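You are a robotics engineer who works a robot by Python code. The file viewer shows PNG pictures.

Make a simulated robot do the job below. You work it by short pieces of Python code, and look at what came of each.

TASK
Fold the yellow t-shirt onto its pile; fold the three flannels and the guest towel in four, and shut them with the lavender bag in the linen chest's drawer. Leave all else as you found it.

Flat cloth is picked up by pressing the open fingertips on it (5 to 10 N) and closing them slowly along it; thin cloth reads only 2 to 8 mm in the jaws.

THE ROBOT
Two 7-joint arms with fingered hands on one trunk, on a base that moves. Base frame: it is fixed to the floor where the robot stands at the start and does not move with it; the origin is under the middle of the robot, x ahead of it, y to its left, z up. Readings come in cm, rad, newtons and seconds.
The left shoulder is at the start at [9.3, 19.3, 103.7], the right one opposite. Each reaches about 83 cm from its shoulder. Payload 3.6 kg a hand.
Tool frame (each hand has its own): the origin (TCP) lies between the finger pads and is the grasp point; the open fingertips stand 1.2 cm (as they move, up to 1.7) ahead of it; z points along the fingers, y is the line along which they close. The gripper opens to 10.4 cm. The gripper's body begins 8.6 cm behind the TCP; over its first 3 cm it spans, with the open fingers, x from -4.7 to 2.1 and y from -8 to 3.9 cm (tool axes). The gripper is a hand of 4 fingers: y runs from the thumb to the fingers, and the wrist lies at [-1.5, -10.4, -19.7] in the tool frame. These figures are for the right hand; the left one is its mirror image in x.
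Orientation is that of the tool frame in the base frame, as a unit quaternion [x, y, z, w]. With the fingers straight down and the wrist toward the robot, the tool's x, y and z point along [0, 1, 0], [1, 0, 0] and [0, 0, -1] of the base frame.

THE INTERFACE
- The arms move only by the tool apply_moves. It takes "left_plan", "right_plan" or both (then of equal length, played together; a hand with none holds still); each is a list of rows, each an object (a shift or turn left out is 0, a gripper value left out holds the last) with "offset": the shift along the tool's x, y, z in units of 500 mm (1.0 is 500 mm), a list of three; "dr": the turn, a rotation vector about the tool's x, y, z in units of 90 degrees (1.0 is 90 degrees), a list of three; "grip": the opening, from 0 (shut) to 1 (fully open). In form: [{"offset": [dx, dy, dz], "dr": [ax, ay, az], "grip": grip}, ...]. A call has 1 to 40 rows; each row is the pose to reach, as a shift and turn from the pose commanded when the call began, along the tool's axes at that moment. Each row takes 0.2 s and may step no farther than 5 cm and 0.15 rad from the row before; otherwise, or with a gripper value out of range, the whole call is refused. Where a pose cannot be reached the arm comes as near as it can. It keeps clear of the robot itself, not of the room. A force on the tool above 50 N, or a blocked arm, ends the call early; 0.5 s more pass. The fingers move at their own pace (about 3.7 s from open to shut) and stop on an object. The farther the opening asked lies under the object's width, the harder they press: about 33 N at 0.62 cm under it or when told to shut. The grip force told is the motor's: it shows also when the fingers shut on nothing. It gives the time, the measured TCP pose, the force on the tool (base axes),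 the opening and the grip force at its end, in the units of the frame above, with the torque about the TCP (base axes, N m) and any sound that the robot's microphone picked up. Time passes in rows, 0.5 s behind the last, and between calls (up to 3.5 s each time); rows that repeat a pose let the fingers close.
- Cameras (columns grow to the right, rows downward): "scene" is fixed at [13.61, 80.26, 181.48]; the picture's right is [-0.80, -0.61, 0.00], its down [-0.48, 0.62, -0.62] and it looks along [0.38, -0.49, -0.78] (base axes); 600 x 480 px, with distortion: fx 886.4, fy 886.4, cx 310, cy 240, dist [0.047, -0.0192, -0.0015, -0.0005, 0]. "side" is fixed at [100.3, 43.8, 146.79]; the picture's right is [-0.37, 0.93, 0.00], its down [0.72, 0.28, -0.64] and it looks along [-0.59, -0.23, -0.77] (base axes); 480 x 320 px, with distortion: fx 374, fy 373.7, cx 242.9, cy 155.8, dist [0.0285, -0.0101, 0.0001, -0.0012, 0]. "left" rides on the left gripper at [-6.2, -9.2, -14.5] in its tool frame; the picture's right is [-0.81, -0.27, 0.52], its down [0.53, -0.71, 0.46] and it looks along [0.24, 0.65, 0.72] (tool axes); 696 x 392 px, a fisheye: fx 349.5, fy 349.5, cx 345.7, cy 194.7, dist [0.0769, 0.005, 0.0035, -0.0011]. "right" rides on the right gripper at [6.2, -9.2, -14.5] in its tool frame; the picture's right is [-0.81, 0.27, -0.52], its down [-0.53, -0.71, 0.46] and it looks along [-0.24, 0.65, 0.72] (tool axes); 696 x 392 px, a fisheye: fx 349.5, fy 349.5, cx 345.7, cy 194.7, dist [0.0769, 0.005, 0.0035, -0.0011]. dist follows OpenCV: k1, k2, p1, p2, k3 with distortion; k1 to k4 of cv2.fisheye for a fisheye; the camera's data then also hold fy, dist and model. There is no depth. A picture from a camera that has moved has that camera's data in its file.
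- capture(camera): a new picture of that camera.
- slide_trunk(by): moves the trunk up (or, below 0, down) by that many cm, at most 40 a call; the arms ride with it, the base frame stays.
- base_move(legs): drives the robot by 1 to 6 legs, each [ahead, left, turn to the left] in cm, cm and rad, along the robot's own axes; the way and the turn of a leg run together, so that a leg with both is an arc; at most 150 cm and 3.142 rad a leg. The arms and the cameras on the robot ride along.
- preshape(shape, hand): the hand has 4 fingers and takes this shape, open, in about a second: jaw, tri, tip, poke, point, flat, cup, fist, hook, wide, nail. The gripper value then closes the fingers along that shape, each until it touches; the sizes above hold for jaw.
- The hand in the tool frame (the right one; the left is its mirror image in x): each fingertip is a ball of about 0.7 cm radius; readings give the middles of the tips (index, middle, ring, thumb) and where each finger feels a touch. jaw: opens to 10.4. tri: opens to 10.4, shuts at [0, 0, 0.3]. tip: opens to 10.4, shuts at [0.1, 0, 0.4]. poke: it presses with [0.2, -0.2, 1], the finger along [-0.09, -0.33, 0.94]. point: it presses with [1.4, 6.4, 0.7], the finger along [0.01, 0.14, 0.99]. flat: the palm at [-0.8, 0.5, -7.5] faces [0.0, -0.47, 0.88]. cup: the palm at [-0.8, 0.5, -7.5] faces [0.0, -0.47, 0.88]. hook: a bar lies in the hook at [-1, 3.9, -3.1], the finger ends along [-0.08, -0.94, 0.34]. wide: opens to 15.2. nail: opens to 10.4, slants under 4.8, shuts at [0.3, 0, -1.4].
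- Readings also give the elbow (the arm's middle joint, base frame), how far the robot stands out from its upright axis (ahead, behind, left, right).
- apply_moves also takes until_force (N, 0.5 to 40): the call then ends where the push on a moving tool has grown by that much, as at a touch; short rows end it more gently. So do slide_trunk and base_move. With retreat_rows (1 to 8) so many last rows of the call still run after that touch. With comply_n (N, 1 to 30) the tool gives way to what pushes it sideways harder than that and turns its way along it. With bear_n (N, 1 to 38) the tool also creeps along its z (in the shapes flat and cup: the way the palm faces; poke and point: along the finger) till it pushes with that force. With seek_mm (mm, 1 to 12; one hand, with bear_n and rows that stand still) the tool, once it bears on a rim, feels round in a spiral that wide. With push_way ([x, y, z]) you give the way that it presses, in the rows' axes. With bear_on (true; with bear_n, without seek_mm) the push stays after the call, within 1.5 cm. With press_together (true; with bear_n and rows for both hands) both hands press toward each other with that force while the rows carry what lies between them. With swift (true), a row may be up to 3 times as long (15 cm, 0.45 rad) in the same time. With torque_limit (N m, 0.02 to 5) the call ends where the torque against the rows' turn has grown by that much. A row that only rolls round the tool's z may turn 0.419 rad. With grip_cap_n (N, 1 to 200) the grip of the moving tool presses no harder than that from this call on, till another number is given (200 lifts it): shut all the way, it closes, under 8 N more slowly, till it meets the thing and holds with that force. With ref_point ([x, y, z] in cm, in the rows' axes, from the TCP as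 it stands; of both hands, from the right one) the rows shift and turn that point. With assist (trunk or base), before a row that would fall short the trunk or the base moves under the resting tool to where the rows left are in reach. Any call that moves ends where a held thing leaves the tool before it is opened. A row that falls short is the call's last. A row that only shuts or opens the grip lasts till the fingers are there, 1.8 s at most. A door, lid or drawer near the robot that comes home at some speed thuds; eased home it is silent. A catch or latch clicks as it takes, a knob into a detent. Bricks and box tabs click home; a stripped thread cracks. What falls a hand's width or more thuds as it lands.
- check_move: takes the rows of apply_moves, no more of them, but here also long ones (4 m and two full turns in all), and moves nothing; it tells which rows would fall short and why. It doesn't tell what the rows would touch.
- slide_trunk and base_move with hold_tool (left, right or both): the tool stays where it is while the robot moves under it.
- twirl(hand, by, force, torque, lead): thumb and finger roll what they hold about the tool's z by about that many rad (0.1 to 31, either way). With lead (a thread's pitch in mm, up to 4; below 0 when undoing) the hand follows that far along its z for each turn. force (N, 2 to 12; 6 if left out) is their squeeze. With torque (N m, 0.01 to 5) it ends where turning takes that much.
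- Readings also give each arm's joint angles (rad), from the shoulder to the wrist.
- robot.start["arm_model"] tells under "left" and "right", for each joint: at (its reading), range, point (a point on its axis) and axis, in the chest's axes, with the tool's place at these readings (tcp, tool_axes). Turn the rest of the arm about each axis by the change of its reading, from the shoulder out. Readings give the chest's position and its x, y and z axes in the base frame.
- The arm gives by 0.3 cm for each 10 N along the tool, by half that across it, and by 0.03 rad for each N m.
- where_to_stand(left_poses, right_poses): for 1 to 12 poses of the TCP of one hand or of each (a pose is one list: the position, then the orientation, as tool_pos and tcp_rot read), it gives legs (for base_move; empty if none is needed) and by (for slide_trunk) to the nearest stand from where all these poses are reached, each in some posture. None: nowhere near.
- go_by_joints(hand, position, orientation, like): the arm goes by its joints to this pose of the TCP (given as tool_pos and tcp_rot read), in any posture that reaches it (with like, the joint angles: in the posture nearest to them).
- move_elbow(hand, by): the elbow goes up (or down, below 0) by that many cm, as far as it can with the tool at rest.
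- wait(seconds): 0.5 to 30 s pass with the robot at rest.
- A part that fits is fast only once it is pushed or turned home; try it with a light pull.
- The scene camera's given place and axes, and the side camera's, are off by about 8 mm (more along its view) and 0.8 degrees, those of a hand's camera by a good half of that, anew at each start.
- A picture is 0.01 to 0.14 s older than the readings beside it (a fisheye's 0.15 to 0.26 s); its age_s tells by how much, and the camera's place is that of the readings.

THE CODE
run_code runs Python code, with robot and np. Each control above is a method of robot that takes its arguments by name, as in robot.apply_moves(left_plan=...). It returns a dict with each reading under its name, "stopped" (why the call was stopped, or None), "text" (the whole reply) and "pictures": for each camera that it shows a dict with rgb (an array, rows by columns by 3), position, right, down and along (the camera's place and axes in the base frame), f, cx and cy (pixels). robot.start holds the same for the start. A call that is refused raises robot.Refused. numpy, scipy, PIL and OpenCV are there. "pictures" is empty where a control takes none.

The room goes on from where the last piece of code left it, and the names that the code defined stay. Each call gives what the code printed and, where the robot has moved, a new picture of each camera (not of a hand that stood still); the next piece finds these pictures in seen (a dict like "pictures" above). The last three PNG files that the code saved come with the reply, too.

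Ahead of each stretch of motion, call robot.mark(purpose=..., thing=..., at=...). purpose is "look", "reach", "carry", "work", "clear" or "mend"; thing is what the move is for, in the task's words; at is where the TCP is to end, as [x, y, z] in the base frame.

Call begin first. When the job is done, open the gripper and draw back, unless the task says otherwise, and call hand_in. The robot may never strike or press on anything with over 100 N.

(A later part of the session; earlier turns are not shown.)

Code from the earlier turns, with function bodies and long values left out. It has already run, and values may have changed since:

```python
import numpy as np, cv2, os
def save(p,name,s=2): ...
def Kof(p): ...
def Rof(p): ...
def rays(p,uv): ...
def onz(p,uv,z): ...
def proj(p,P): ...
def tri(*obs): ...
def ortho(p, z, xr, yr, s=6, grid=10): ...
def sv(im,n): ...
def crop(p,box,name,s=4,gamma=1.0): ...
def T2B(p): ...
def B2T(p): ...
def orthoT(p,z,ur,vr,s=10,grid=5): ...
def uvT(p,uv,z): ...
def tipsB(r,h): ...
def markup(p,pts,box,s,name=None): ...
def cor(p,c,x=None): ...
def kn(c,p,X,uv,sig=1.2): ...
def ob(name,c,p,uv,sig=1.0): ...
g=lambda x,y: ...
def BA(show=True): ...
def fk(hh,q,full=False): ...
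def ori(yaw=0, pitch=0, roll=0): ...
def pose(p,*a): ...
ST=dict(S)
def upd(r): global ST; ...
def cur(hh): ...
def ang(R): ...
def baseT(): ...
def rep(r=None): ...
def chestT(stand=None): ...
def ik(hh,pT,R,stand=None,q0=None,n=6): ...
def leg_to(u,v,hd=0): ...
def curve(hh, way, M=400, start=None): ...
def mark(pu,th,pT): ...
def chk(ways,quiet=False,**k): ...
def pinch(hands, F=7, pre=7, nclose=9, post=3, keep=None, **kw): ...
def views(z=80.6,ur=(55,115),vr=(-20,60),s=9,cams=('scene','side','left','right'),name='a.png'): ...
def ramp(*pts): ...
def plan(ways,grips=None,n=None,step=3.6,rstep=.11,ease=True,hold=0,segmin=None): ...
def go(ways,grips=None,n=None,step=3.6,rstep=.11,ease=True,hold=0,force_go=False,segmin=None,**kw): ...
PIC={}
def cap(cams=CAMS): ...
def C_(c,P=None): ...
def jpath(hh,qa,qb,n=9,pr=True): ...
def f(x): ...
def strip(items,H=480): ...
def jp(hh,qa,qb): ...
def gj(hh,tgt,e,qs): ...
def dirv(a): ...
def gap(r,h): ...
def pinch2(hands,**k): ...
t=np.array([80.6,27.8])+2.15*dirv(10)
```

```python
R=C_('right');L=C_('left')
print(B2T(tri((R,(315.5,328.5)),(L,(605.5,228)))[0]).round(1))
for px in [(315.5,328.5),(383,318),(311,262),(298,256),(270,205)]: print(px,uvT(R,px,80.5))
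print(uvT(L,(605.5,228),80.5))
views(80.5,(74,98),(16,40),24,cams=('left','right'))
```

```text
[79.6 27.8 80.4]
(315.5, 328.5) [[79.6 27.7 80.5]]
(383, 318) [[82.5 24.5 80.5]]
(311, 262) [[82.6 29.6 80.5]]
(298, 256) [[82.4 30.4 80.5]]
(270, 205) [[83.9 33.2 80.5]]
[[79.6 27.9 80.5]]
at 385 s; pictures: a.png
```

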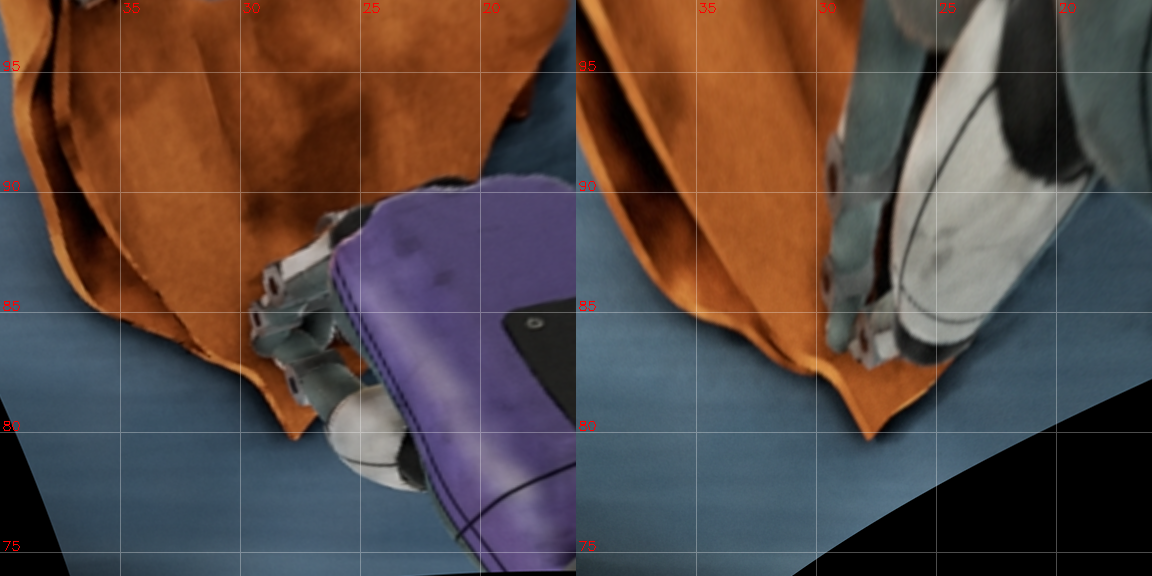

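```python
TQ0={}
def tq(r,h):
    R=cur(h)[1]; return R.T@np.array(r[h+'_torque']), R.T@np.array(r[h+'_force'])
def zero(r,hs):
    for h in hs: TQ0[h]=tq(r,h)
def share(r,h):
    T,F=tq(r,h);T=T-TQ0[h][0];F=F-TQ0[h][1]
    f=np.array(r[h+'_fingertips']);yf=f[:2,1].mean();yt=f[3,1]
    yc=(T[0]*100+1.0*F[1])/F[2] if abs(F[2])>1 else np.nan   # where along y the load acts
    print(h,'Fz',round(-F[2],1),'load at y',round(yc,2),'thumb share',round((yf-yc)/(yf-yt),2),'tips z',B2T(tipsB(r,h))[:,2].round(2))
    return (yf-yc)/(yf-yt)
def press(hs,F=9,n=7):
    r=robot.apply_moves(**{h+'_plan':[{'offset':[0,0,0]} for _ in range(n)] for h in hs},bear_n=F,bear_on=True);rep(r)
    return r,[share(r,h) for h in hs]
t=np.array([80.9,26.45])+2.4*dirv(42)
mark('mend','orange flannel',(*t,81.3))
r=go({'right':[((83,28.3,83.3),(15,5,0)),((t[0],t[1],83.6),(38,6,0)),((*t,82.3),(42,6,0))]},grips={'right':ramp((0,.3),(1,1.2),(2,3.2),(3,3.2))},segmin=[2,4,2])
zero(r,['right'])
r,s=press(['right'])
cap(['right']);crop(PIC['right'],(200,130,460,392),'r.png',3,0.8)
```

```text
t 387.1 stopped: None []
  left [91. 37. 92.] ypr [-40.   0.  -0.] F [ 0.2 -0.3 -0.1] w 0.73 gf 20.3 elb [ 55.  50. 111.] q [ 2.01  0.8  -1.44  1.09  1.78 -1.01 -0.51]
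  right [82.6 28.  82.2] ypr [42.  6.  0.] F [0.5 0.  0.2] w 3.2 gf 0.1 elb [ 62.  -7. 104.] q [ 1.78  0.03 -1.51  1.24  0.82 -0.87  0.65]
  base [24.3  9.8  0.3] chest [ 30.2   9.9 114.3] trunk [-36.7, 16.9] out [73.0, 27.0, 47.0, 26.0]
t 389.0 stopped: None [('right_touch', [None, None, None, [0.32, -2.74, 1.19]])]
  left [90.9 37.  92.1] ypr [-40.   0.  -0.] F [ 0.2 -0.2 -0.3] w 0.73 gf 20.3 elb [ 55.  50. 111.] q [ 2.01  0.8  -1.44  1.09  1.78 -1.01 -0.51]
  right [82.6 28.  81.6] ypr [42.  6.  0.] F [-0.8 -2.7 10.1] w 2.94 gf 0.0 elb [ 62.  -7. 103.] q [ 1.77  0.03 -1.52  1.22  0.81 -0.85  0.65]
  base [24.3  9.8  0.3] chest [ 30.1   9.8 114.4] trunk [-36.7, 16.9] out [72.0, 27.0, 47.0, 26.0]
right Fz 10.1 load at y -0.23 thumb share 0.54 tips z [81.43 81.42 81.8  81.05]
at 389 s; pictures: scene, right, side, r.png
```

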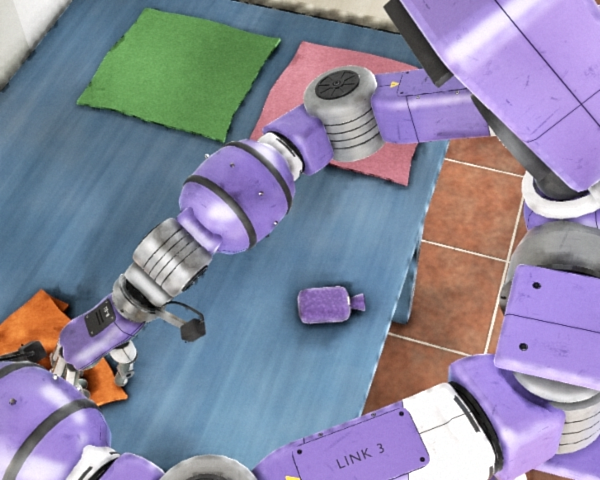

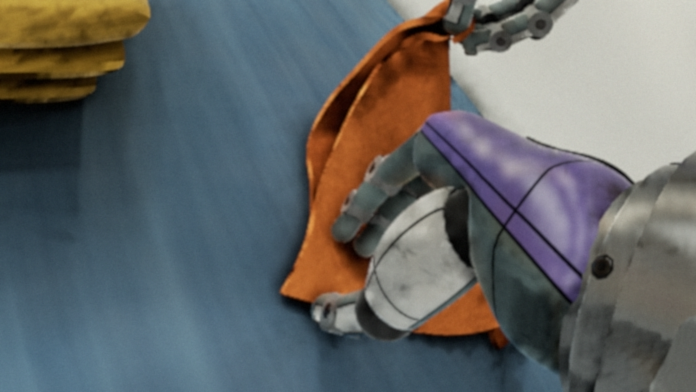

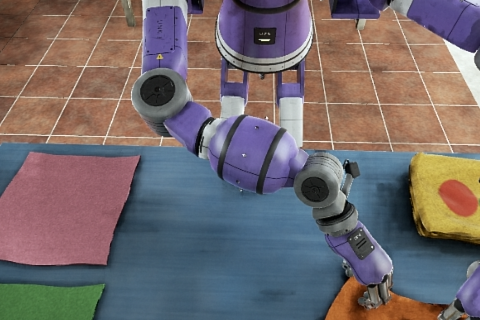

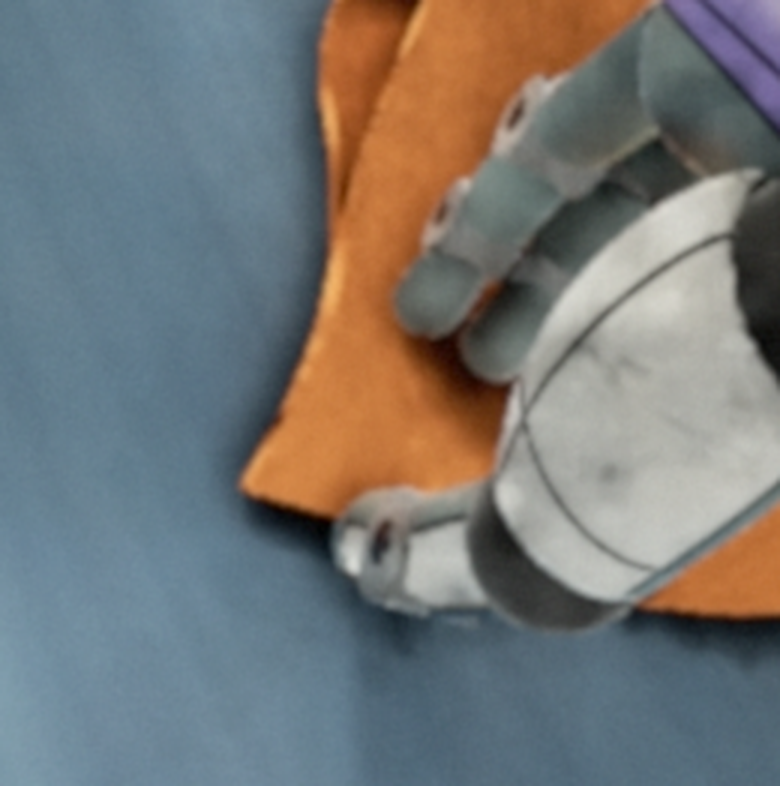

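```python
def close(hs,F=9,nclose=10,post=2,keep=None,level=True,**kw):
    # closes from a press; tilts so that the height step between thumb and fingers is kept
    pl={}
    for h in hs:
        w=ST[h+'_width'];k=(keep or {}).get(h,0)
        p0=ang(cur(h)[1])[1];s0=w+1.7;dh=s0*np.sin(np.radians(p0))
        rows=[]
        for i in range(1,nclose+1):
            f=i/nclose;s=max(s0-(w-.3)*f,2.2)
            dp=(np.degrees(np.arcsin(np.clip(dh/s,-.3,.3)))-p0) if level else 0
            sh=k*(w-.4)/2*f
            rows.append({'offset':[0,float(sh*np.cos(np.radians(p0))/50),float(sh*np.sin(np.radians(p0))/50)],'dr':[float(-dp/90),0,0],'grip':float(w*(1-f)/10.4)})
        pl[h+'_plan']=rows+[dict(rows[-1]) for _ in range(post)]
    r=robot.apply_moves(**pl,bear_n=F,**kw);rep(r)
    ok=r.get('stopped') is None
    for h in hs:
        g=gap(r,h);print(h,'gap,thumb z',g,B2T(tipsB(r,h)).round(1).tolist());ok=ok and g[0]>1.1
    print('HOLD OK' if ok else 'HOLD DOUBTFUL');return ok
ok=close(['right'],keep={'right':0.8},grip_cap_n=20)
cap(['right','left']);sv(np.hstack([strip([(PIC['left'],(330,60,696,392))],600),strip([(PIC['right'],(200,130,460,392))],600)]),'b.png')
```

```text
t 391.6 stopped: None []
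  left [90.9 37.  92.1] ypr [-40.   0.  -0.] F [ 0.1 -0.1 -0.1] w 0.73 gf 19.7 elb [ 55.  50. 111.] q [ 2.01  0.8  -1.44  1.09  1.78 -1.01 -0.51]
  right [83.3 28.8 81.4] ypr [42. 13.  0.] F [-1.  -2.5  8.9] w 1.17 gf 19.7 elb [ 61.  -8. 102.] q [ 1.72  0.05 -1.5   1.26  0.66 -0.76  0.73]
  base [24.3  9.8  0.3] chest [ 30.1   9.8 114.4] trunk [-36.7, 16.9] out [72.0, 27.0, 47.0, 26.0]
right gap,thumb z (1.43, -0.13) [[83.7, 30.2, 81.4], [85.0, 28.8, 81.4], [85.8, 27.3, 81.5], [83.0, 28.8, 81.5]]
HOLD OK
at 392 s; pictures: scene, right, side, b.png
```

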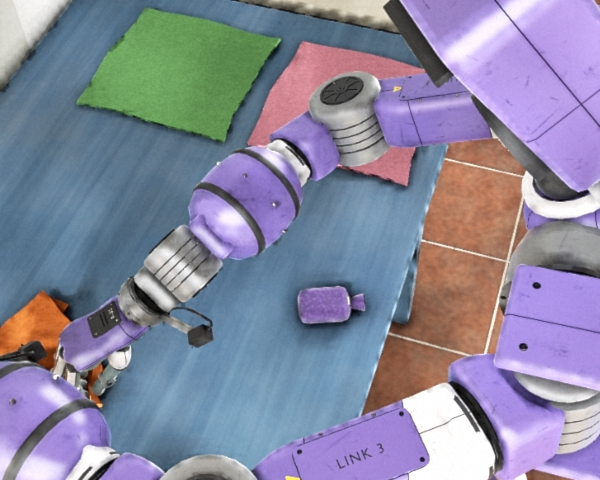

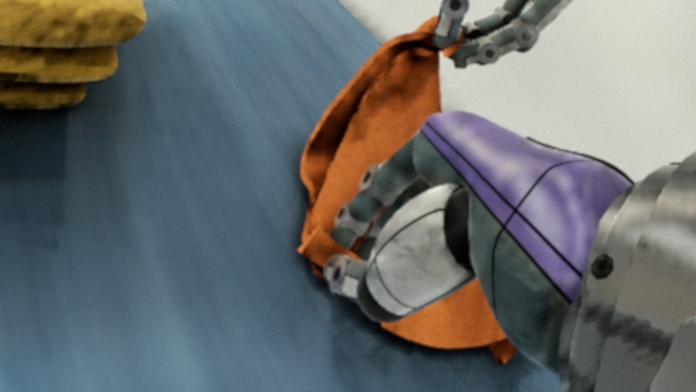

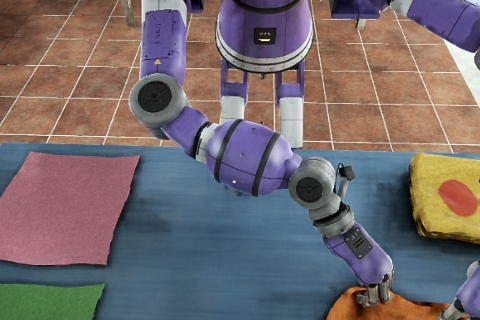

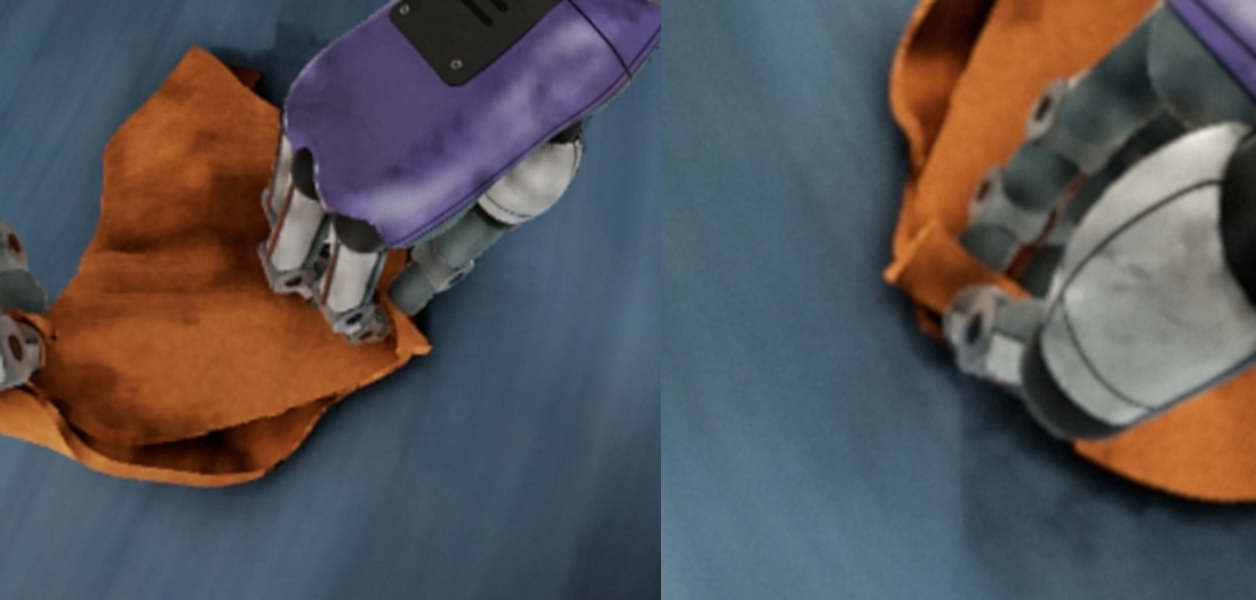

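```python
mark('mend','orange flannel',(82,12,97))
r=go({'left':[((90,36,94),(-40,0,0)),((86,31.5,98),(-42,2,0))],'right':[((83,26,87),(45,10,0)),((81,12.5,97),(55,6,0))]},step=2.5)
print(gap(r,'left'),gap(r,'right'))
cap()
```

```text
t 394.4 stopped: None []
  left [86.  31.4 97.9] ypr [-42.   2.   0.] F [-0.2 -2.6 -0.1] w 0.7 gf 19.7 elb [ 53.  52. 114.] q [ 2.12  0.92 -1.48  1.48  1.71 -1.01 -0.22]
  right [80.9 12.5 97. ] ypr [55.  6.  0.] F [ 1.2  2.5 -0.1] w 1.09 gf 19.6 elb [ 60. -23. 111.] q [ 1.98  0.54 -1.34  1.68  1.36 -1.01  0.19]
  base [24.3  9.8  0.3] chest [ 30.2   9.9 114.5] trunk [-36.7, 16.9] out [67.0, 27.0, 49.0, 40.0]
(1.43, 0.09) (1.46, -0.01)
at 395 s; pictures: scene, right, left, side
```

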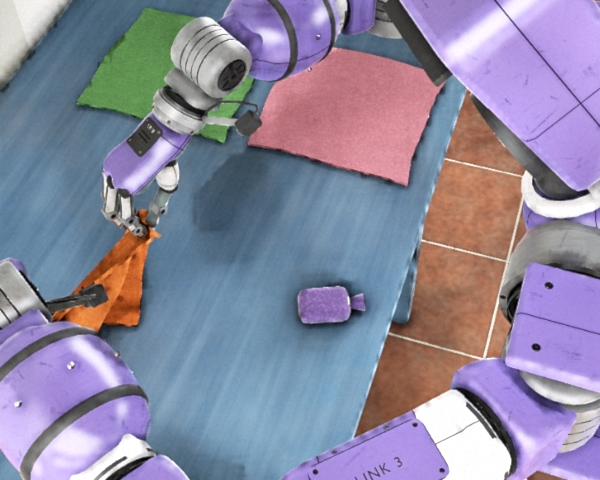

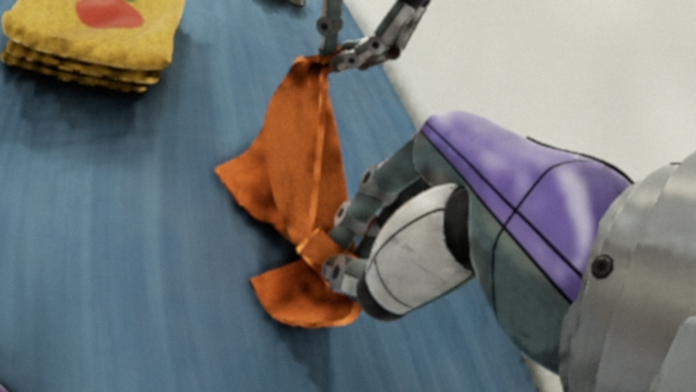

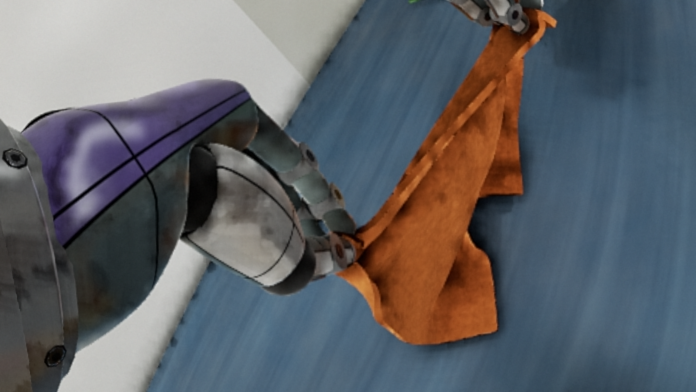

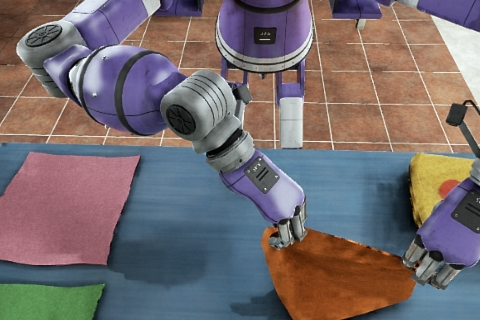

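```python
mark('mend','orange flannel',(72,1,108))
r=go({'left':[((81,22,106),(-45,10,0)),((72,10.5,108),(-48,12,8))],'right':[((79,3.2,106),(60,8,-5)),((72,-8.4,108),(66,8,-10))]},step=3)
print(gap(r,'left'),gap(r,'right'))
cap()
crop(PIC['side'],(140,100,380,320),'b.png',4,0.8)
```

```text
t 398.0 stopped: None []
  left [ 72.1  10.6 108. ] ypr [-48.  12.   8.] F [ 0.2 -0.9 -0.2] w 0.7 gf 19.8 elb [ 55.  48. 121.] q [ 2.39  0.74 -1.46  2.17  1.28 -1.09  0.71]
  right [ 72.   -8.3 108.1] ypr [ 66.   8. -10.] F [0.6 0.3 0. ] w 1.09 gf 19.9 elb [ 46. -38. 114.] q [ 2.07  1.21 -1.09  2.03  1.84 -1.18 -0.32]
  base [24.3  9.8  0.3] chest [ 30.2   9.9 114.3] trunk [-36.7, 16.9] out [53.0, 27.0, 45.0, 55.0]
(1.38, -0.03) (1.53, -0.12)
at 399 s; pictures: scene, right, left, side, b.png
```

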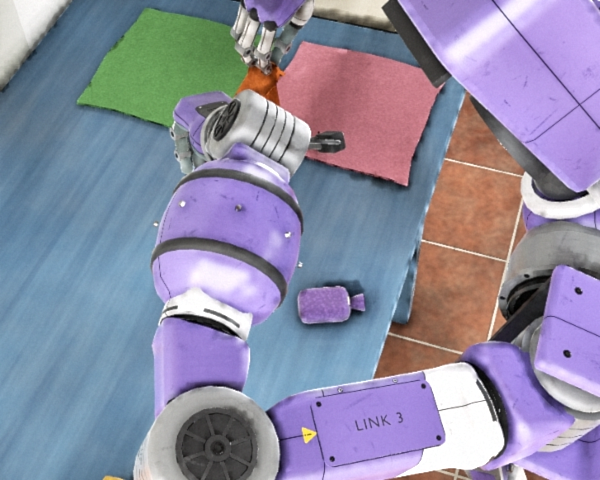

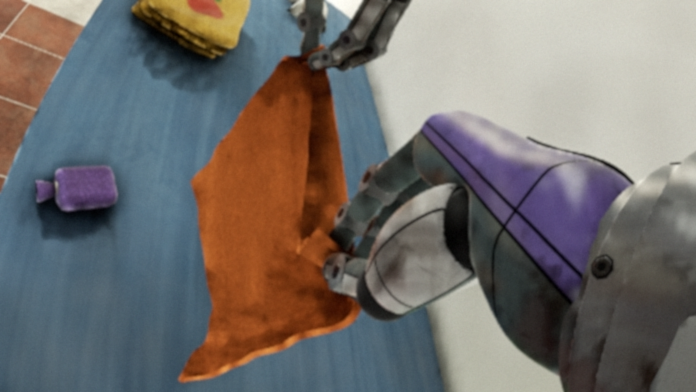

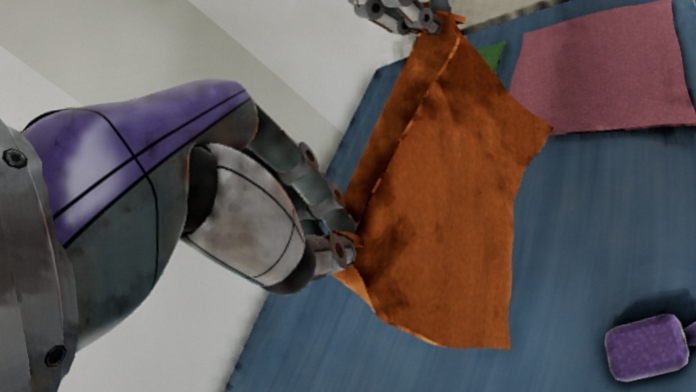

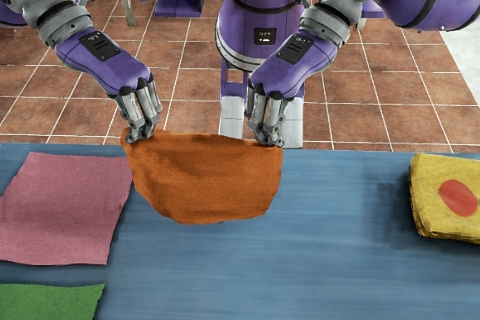

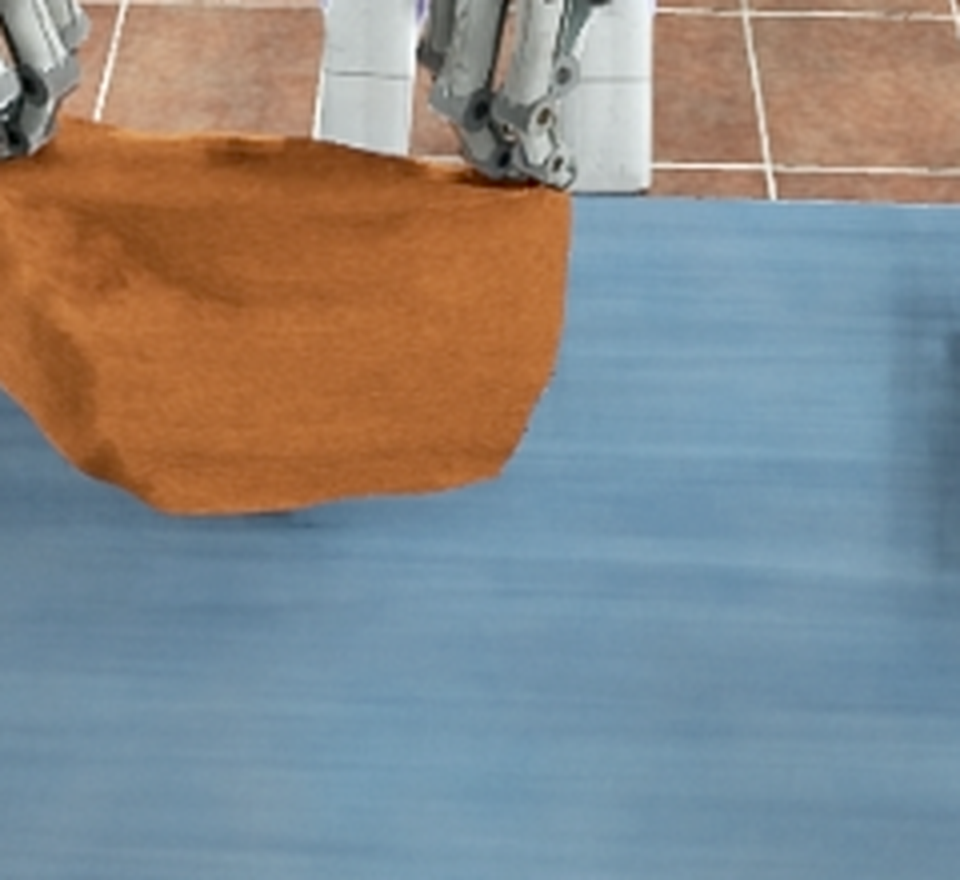

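```python
L=C_('left');R=C_('right')
for o in [((L,(510,349)),(R,(192,182))),((L,(552,129)),(R,(178,381)))]:
    X,e=tri(*o);print(B2T(X).round(1),e)
mark('mend','orange flannel',(91,1,90))
r=go({'left':[((76,10.5,103),(-48,10,8)),((84,10.5,96),(-48,8,10)),((91,10.5,90),(-48,8,12))],
      'right':[((76,-8.4,103),(66,7,-11)),((84,-8.4,96),(66,6,-14)),((91,-8.4,90),(66,5,-18))]},step=2.2)
print(gap(r,'left'),gap(r,'right'))
cap()
views(80.5,(60,100),(-20,20),15)
```

```text
[71.5 10.4 84.6] [0.04, 0.04]
[ 70.3 -12.7  88.3] [0.11, 0.11]
t 402.7 stopped: None []
  left [91.  10.4 90. ] ypr [-48.   8.  12.] F [ 0.  -1.2 -0.1] w 0.7 gf 20.1 elb [ 61.  40. 111.] q [ 2.02  0.44 -1.63  1.38  1.16 -0.71  0.22]
  right [91.1 -8.5 90. ] ypr [ 66.   5. -18.] F [0.1 0.9 0.2] w 1.09 gf 19.9 elb [ 55. -29. 107.] q [ 1.8   0.78 -1.24  1.33  1.59 -0.87 -0.82]
  base [24.3  9.8  0.3] chest [ 30.2   9.9 114.6] trunk [-36.7, 16.9] out [72.0, 27.0, 36.0, 46.0]
(1.38, -0.03) (1.44, 0.0)
at 403 s; pictures: scene, right, left, side, a.png
```

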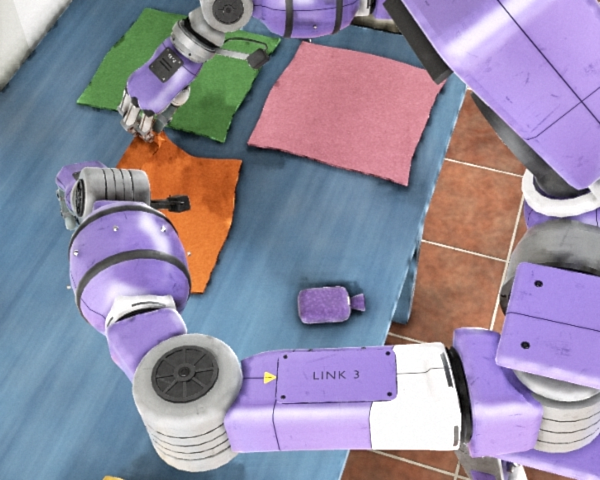

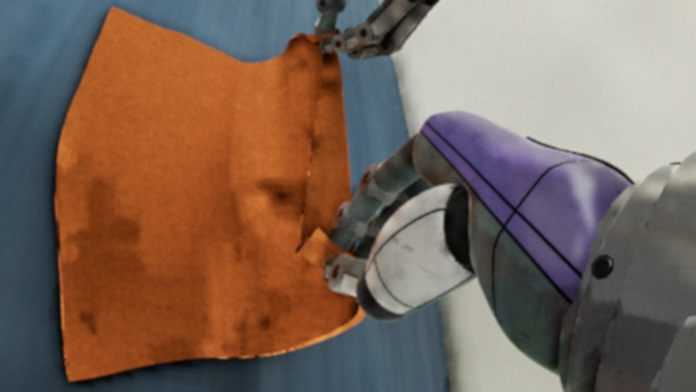

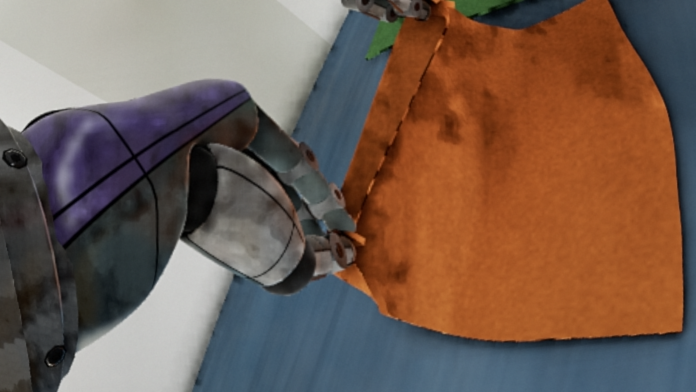

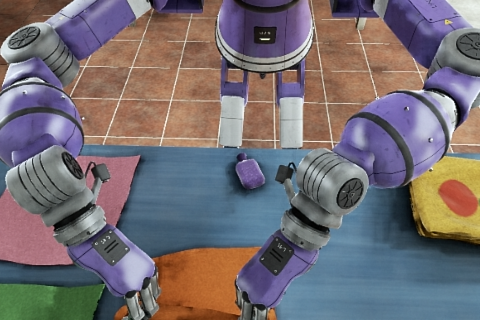

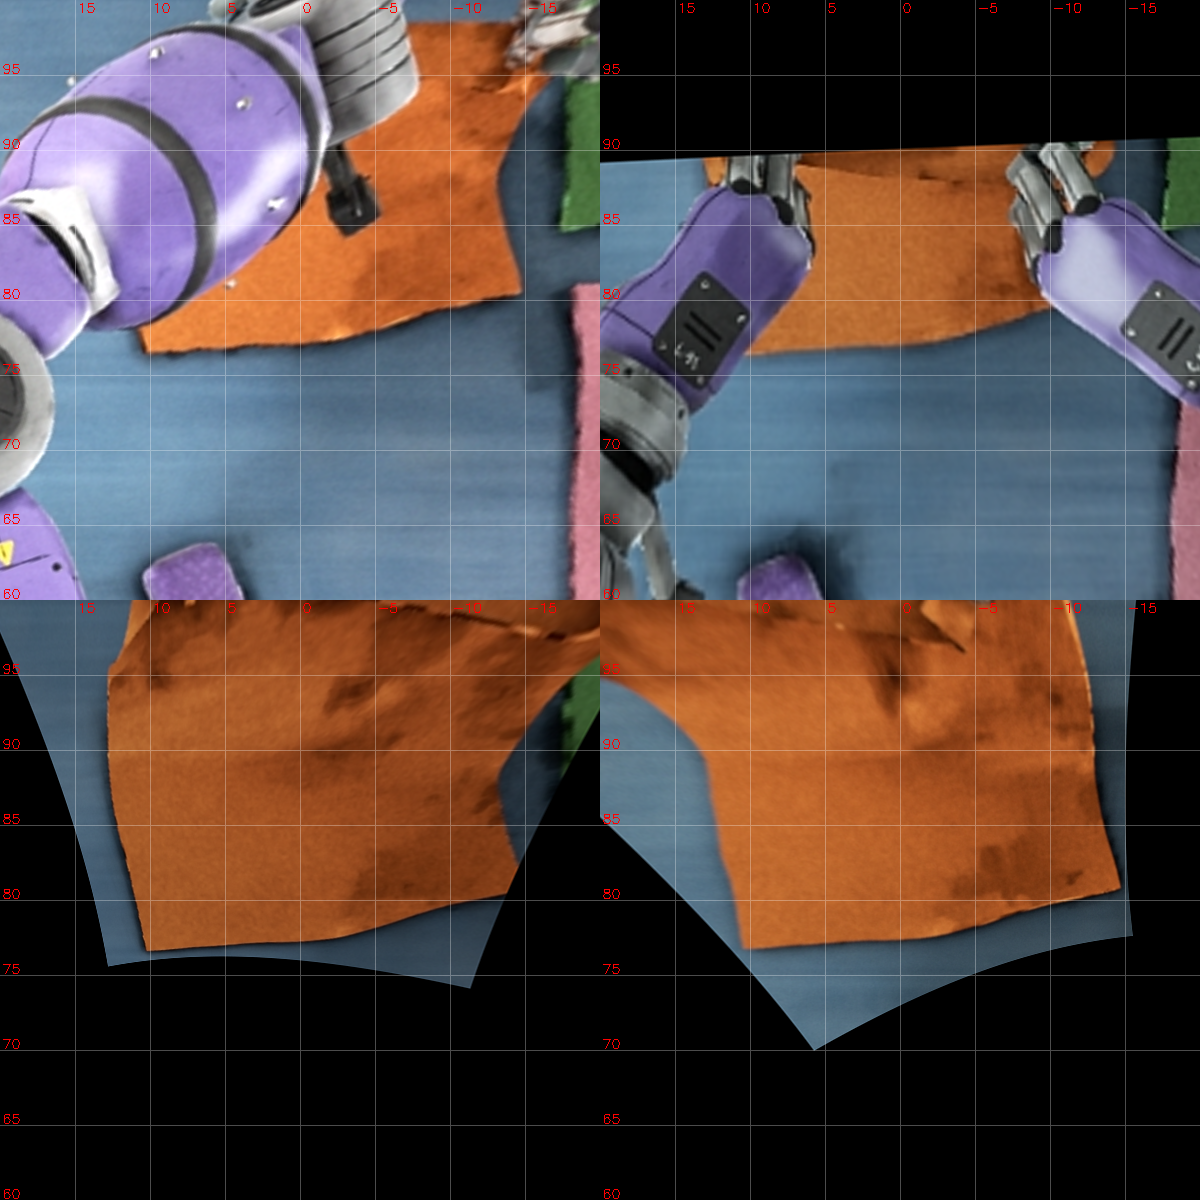

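```python
mark('work','orange flannel',(80.3,-1,82.8))
r=go({'left':[((85.5,9.5,88),(-55,4,8)),((80.2,8.6,84.8),(-62,2,3)),((78.7,8.4,82.7),(-65,0,0))],
      'right':[((87.8,-9.4,87),(76,3,-10)),((83.2,-10.3,84.4),(85,2,-3)),((82,-10.5,82.7),(88,2,0))]},step=2.0)
print(gap(r,'left'),gap(r,'right'))
cap()
views(81,(66,100),(-19,15),17)
```

```text
t 405.1 stopped: None []
  left [78.8  8.5 82.7] ypr [-65.  -0.   0.] F [ 0.5 -0.4  0.7] w 0.68 gf 20.1 elb [ 60.  42. 108.] q [ 1.94  0.51 -1.68  1.58  1.46 -0.74 -0.07]
  right [ 82.  -10.6  82.7] ypr [88.  2. -0.] F [0.5 0.2 0.1] w 1.07 gf 19.9 elb [ 55. -29. 105.] q [ 1.7   0.76 -1.23  1.13  1.94 -1.28 -1.32]
  base [24.3  9.8  0.3] chest [ 30.2   9.9 114.5] trunk [-36.7, 16.9] out [63.0, 27.0, 39.0, 46.0]
(1.38, -0.03) (1.4, -0.06)
at 405 s; pictures: scene, right, left, side, a.png
```

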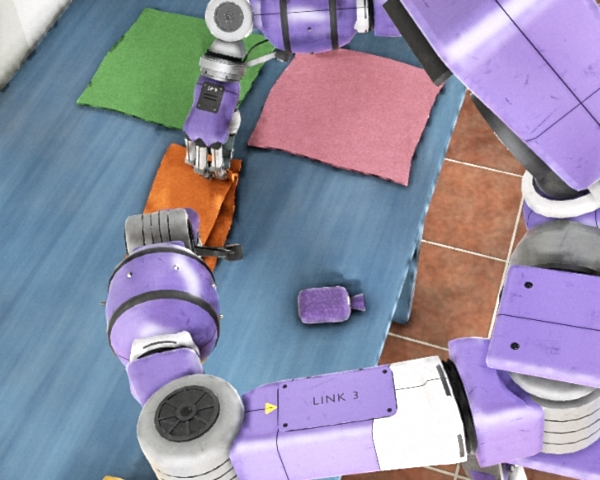

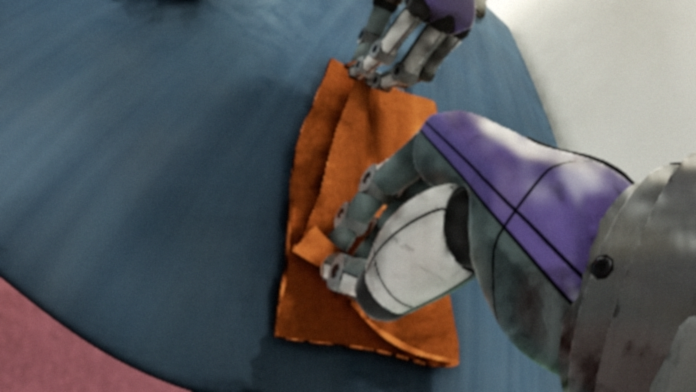

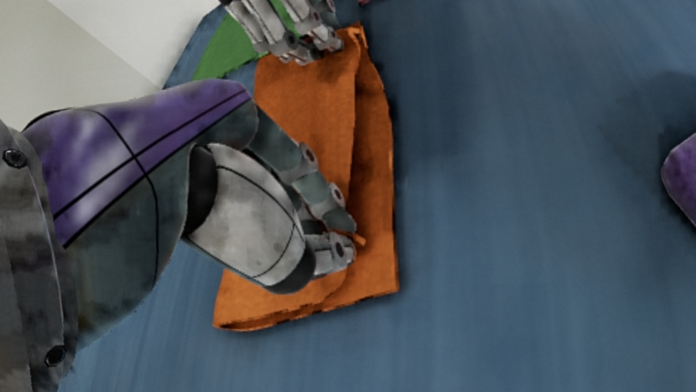

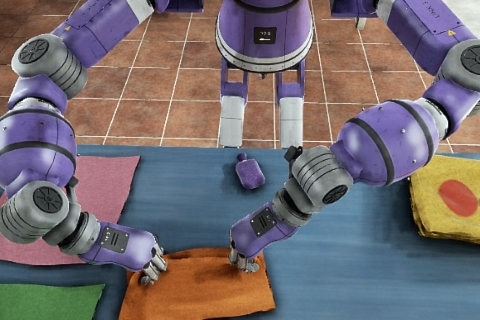

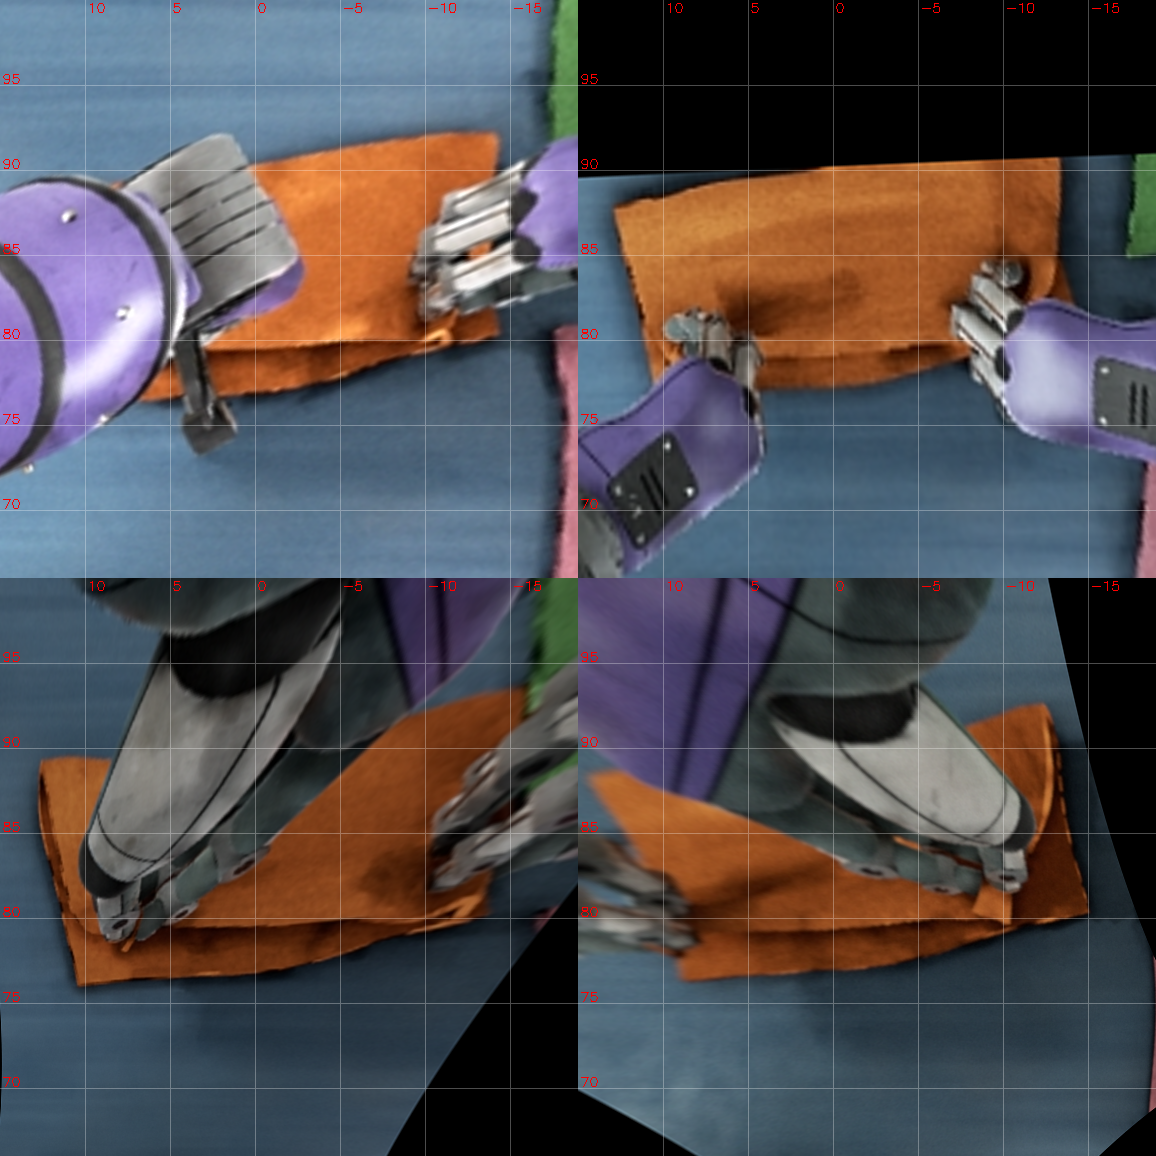

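```python
mark('work','orange flannel',(81,-1,86))
r=go({'left':[((79.6,7.9,86.3),(-72,0,-14))],'right':[((83,-9.6,86),(90,2,14))]},step=1.5)
cap()
sv(np.hstack([strip([(PIC['left'],(180,0,480,360))],700),strip([(PIC['right'],(220,20,520,380))],700)]),'b.png')
```

```text
t 406.7 stopped: None []
  left [79.5  7.8 86.3] ypr [-72.  -0. -14.] F [ 0.1 -0.3 -0.3] w 0.68 gf 19.1 elb [ 61.  39. 108.] q [ 1.9   0.41 -1.5   1.25  1.92 -1.02 -0.5 ]
  right [83.1 -9.6 86.1] ypr [90.  2. 14.] F [ 0.5 -0.1 -0.2] w 1.04 gf 20.1 elb [ 61. -21. 107.] q [ 1.86  0.47 -1.25  0.59  1.98 -1.65 -1.39]
  base [24.3  9.8  0.3] chest [ 30.2   9.9 114.5] trunk [-36.7, 16.9] out [69.0, 27.0, 36.0, 41.0]
at 407 s; pictures: scene, right, left, side, b.png
```

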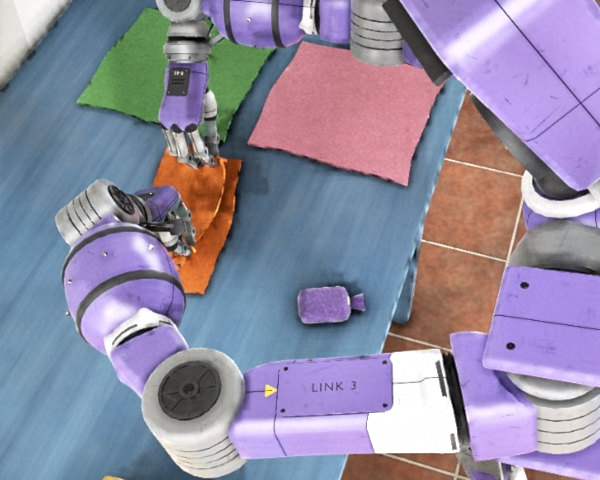

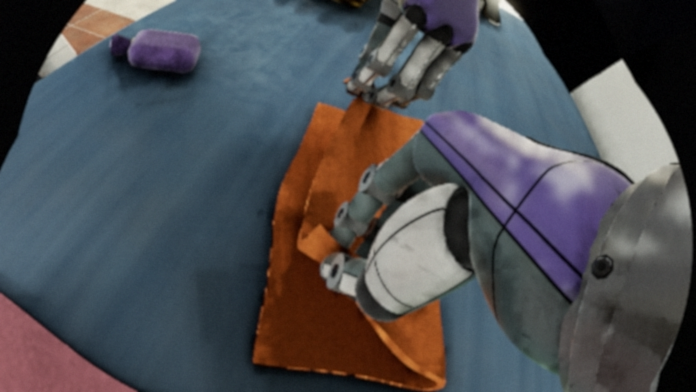

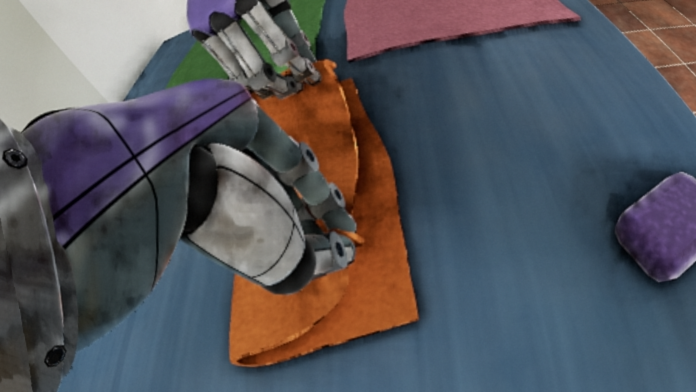

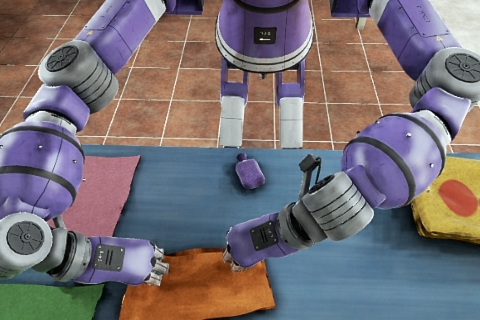

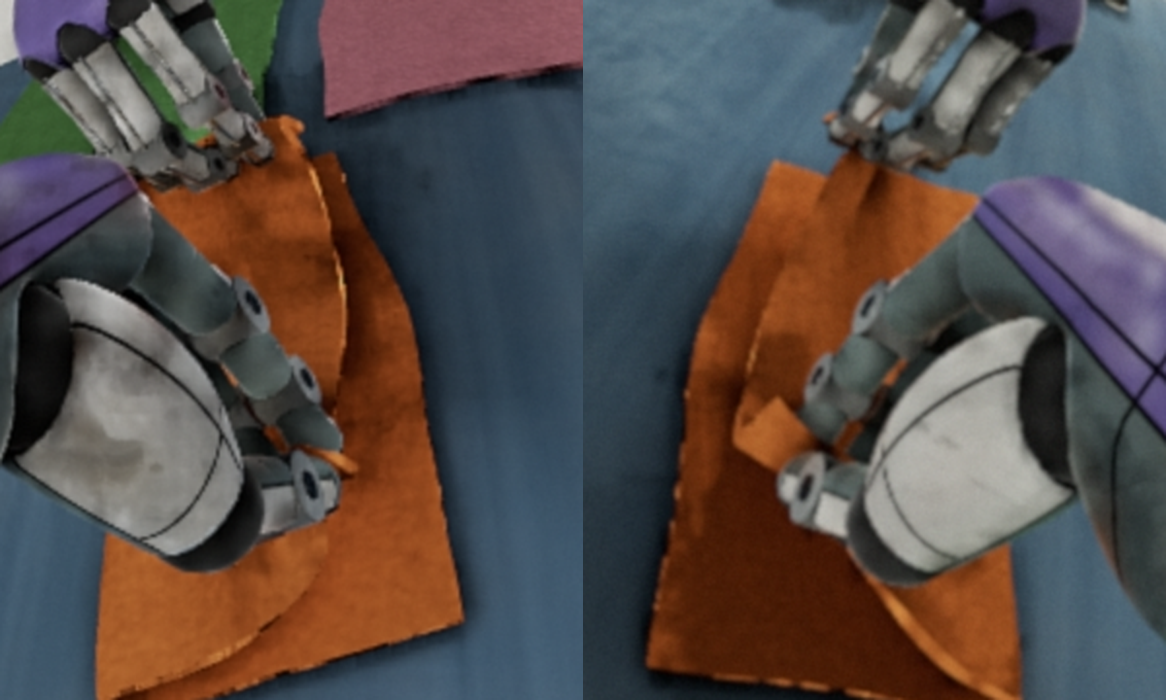

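```python
mark('work','orange flannel',(80,-1,83.5))
r=go({'left':[((78.4,8.2,84.0),(-72,0,-14))],'right':[((81.8,-10,83.2),(90,2,12))]},step=1.5)
mark('clear','orange flannel',(80,-1,93))
r=go({'left':[((78.2,9.2,84.2),(-72,0,-12)),((77,14,93),(-50,0,0))],'right':[((81.8,-11.3,83.3),(90,2,10)),((79,-14,93),(60,0,0))]},grips={'left':3.0,'right':3.4},segmin=[7,2])
cap()
views(80.8,(68,98),(-18,16),18)
```

```text
t 408.2 stopped: None []
  left [78.4  8.2 84. ] ypr [-72.  -0. -14.] F [-0.  -0.3 -0.1] w 0.68 gf 20.2 elb [ 60.  40. 107.] q [ 1.88  0.44 -1.54  1.3   1.91 -0.97 -0.5 ]
  right [ 81.8 -10.   83.2] ypr [90.  2. 12.] F [0.5 0.  0.2] w 1.04 gf 20.2 elb [ 59. -23. 105.] q [ 1.78  0.56 -1.23  0.76  1.98 -1.56 -1.37]
  base [24.3  9.8  0.3] chest [ 30.2   9.9 114.4] trunk [-36.7, 16.9] out [67.0, 27.0, 36.0, 43.0]
t 412.6 stopped: None []
  left [77.  14.1 93. ] ypr [-50.   0.   0.] F [-0.2 -0.3 -0.2] w 2.99 gf 0.0 elb [ 57.  48. 114.] q [ 2.16  0.74 -1.67  1.89  1.38 -0.88  0.35]
  right [ 79.  -13.9  93. ] ypr [60.  0. -0.] F [ 0.4 -0.4  0.1] w 3.51 gf 0.1 elb [ 49. -36. 110.] q [ 1.82  1.09 -1.2   1.65  1.78 -1.12 -0.57]
  base [24.3  9.8  0.3] chest [ 30.2   9.9 114.4] trunk [-36.7, 16.9] out [61.0, 27.0, 44.0, 53.0]
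at 413 s; pictures: scene, right, left, side, a.png
```

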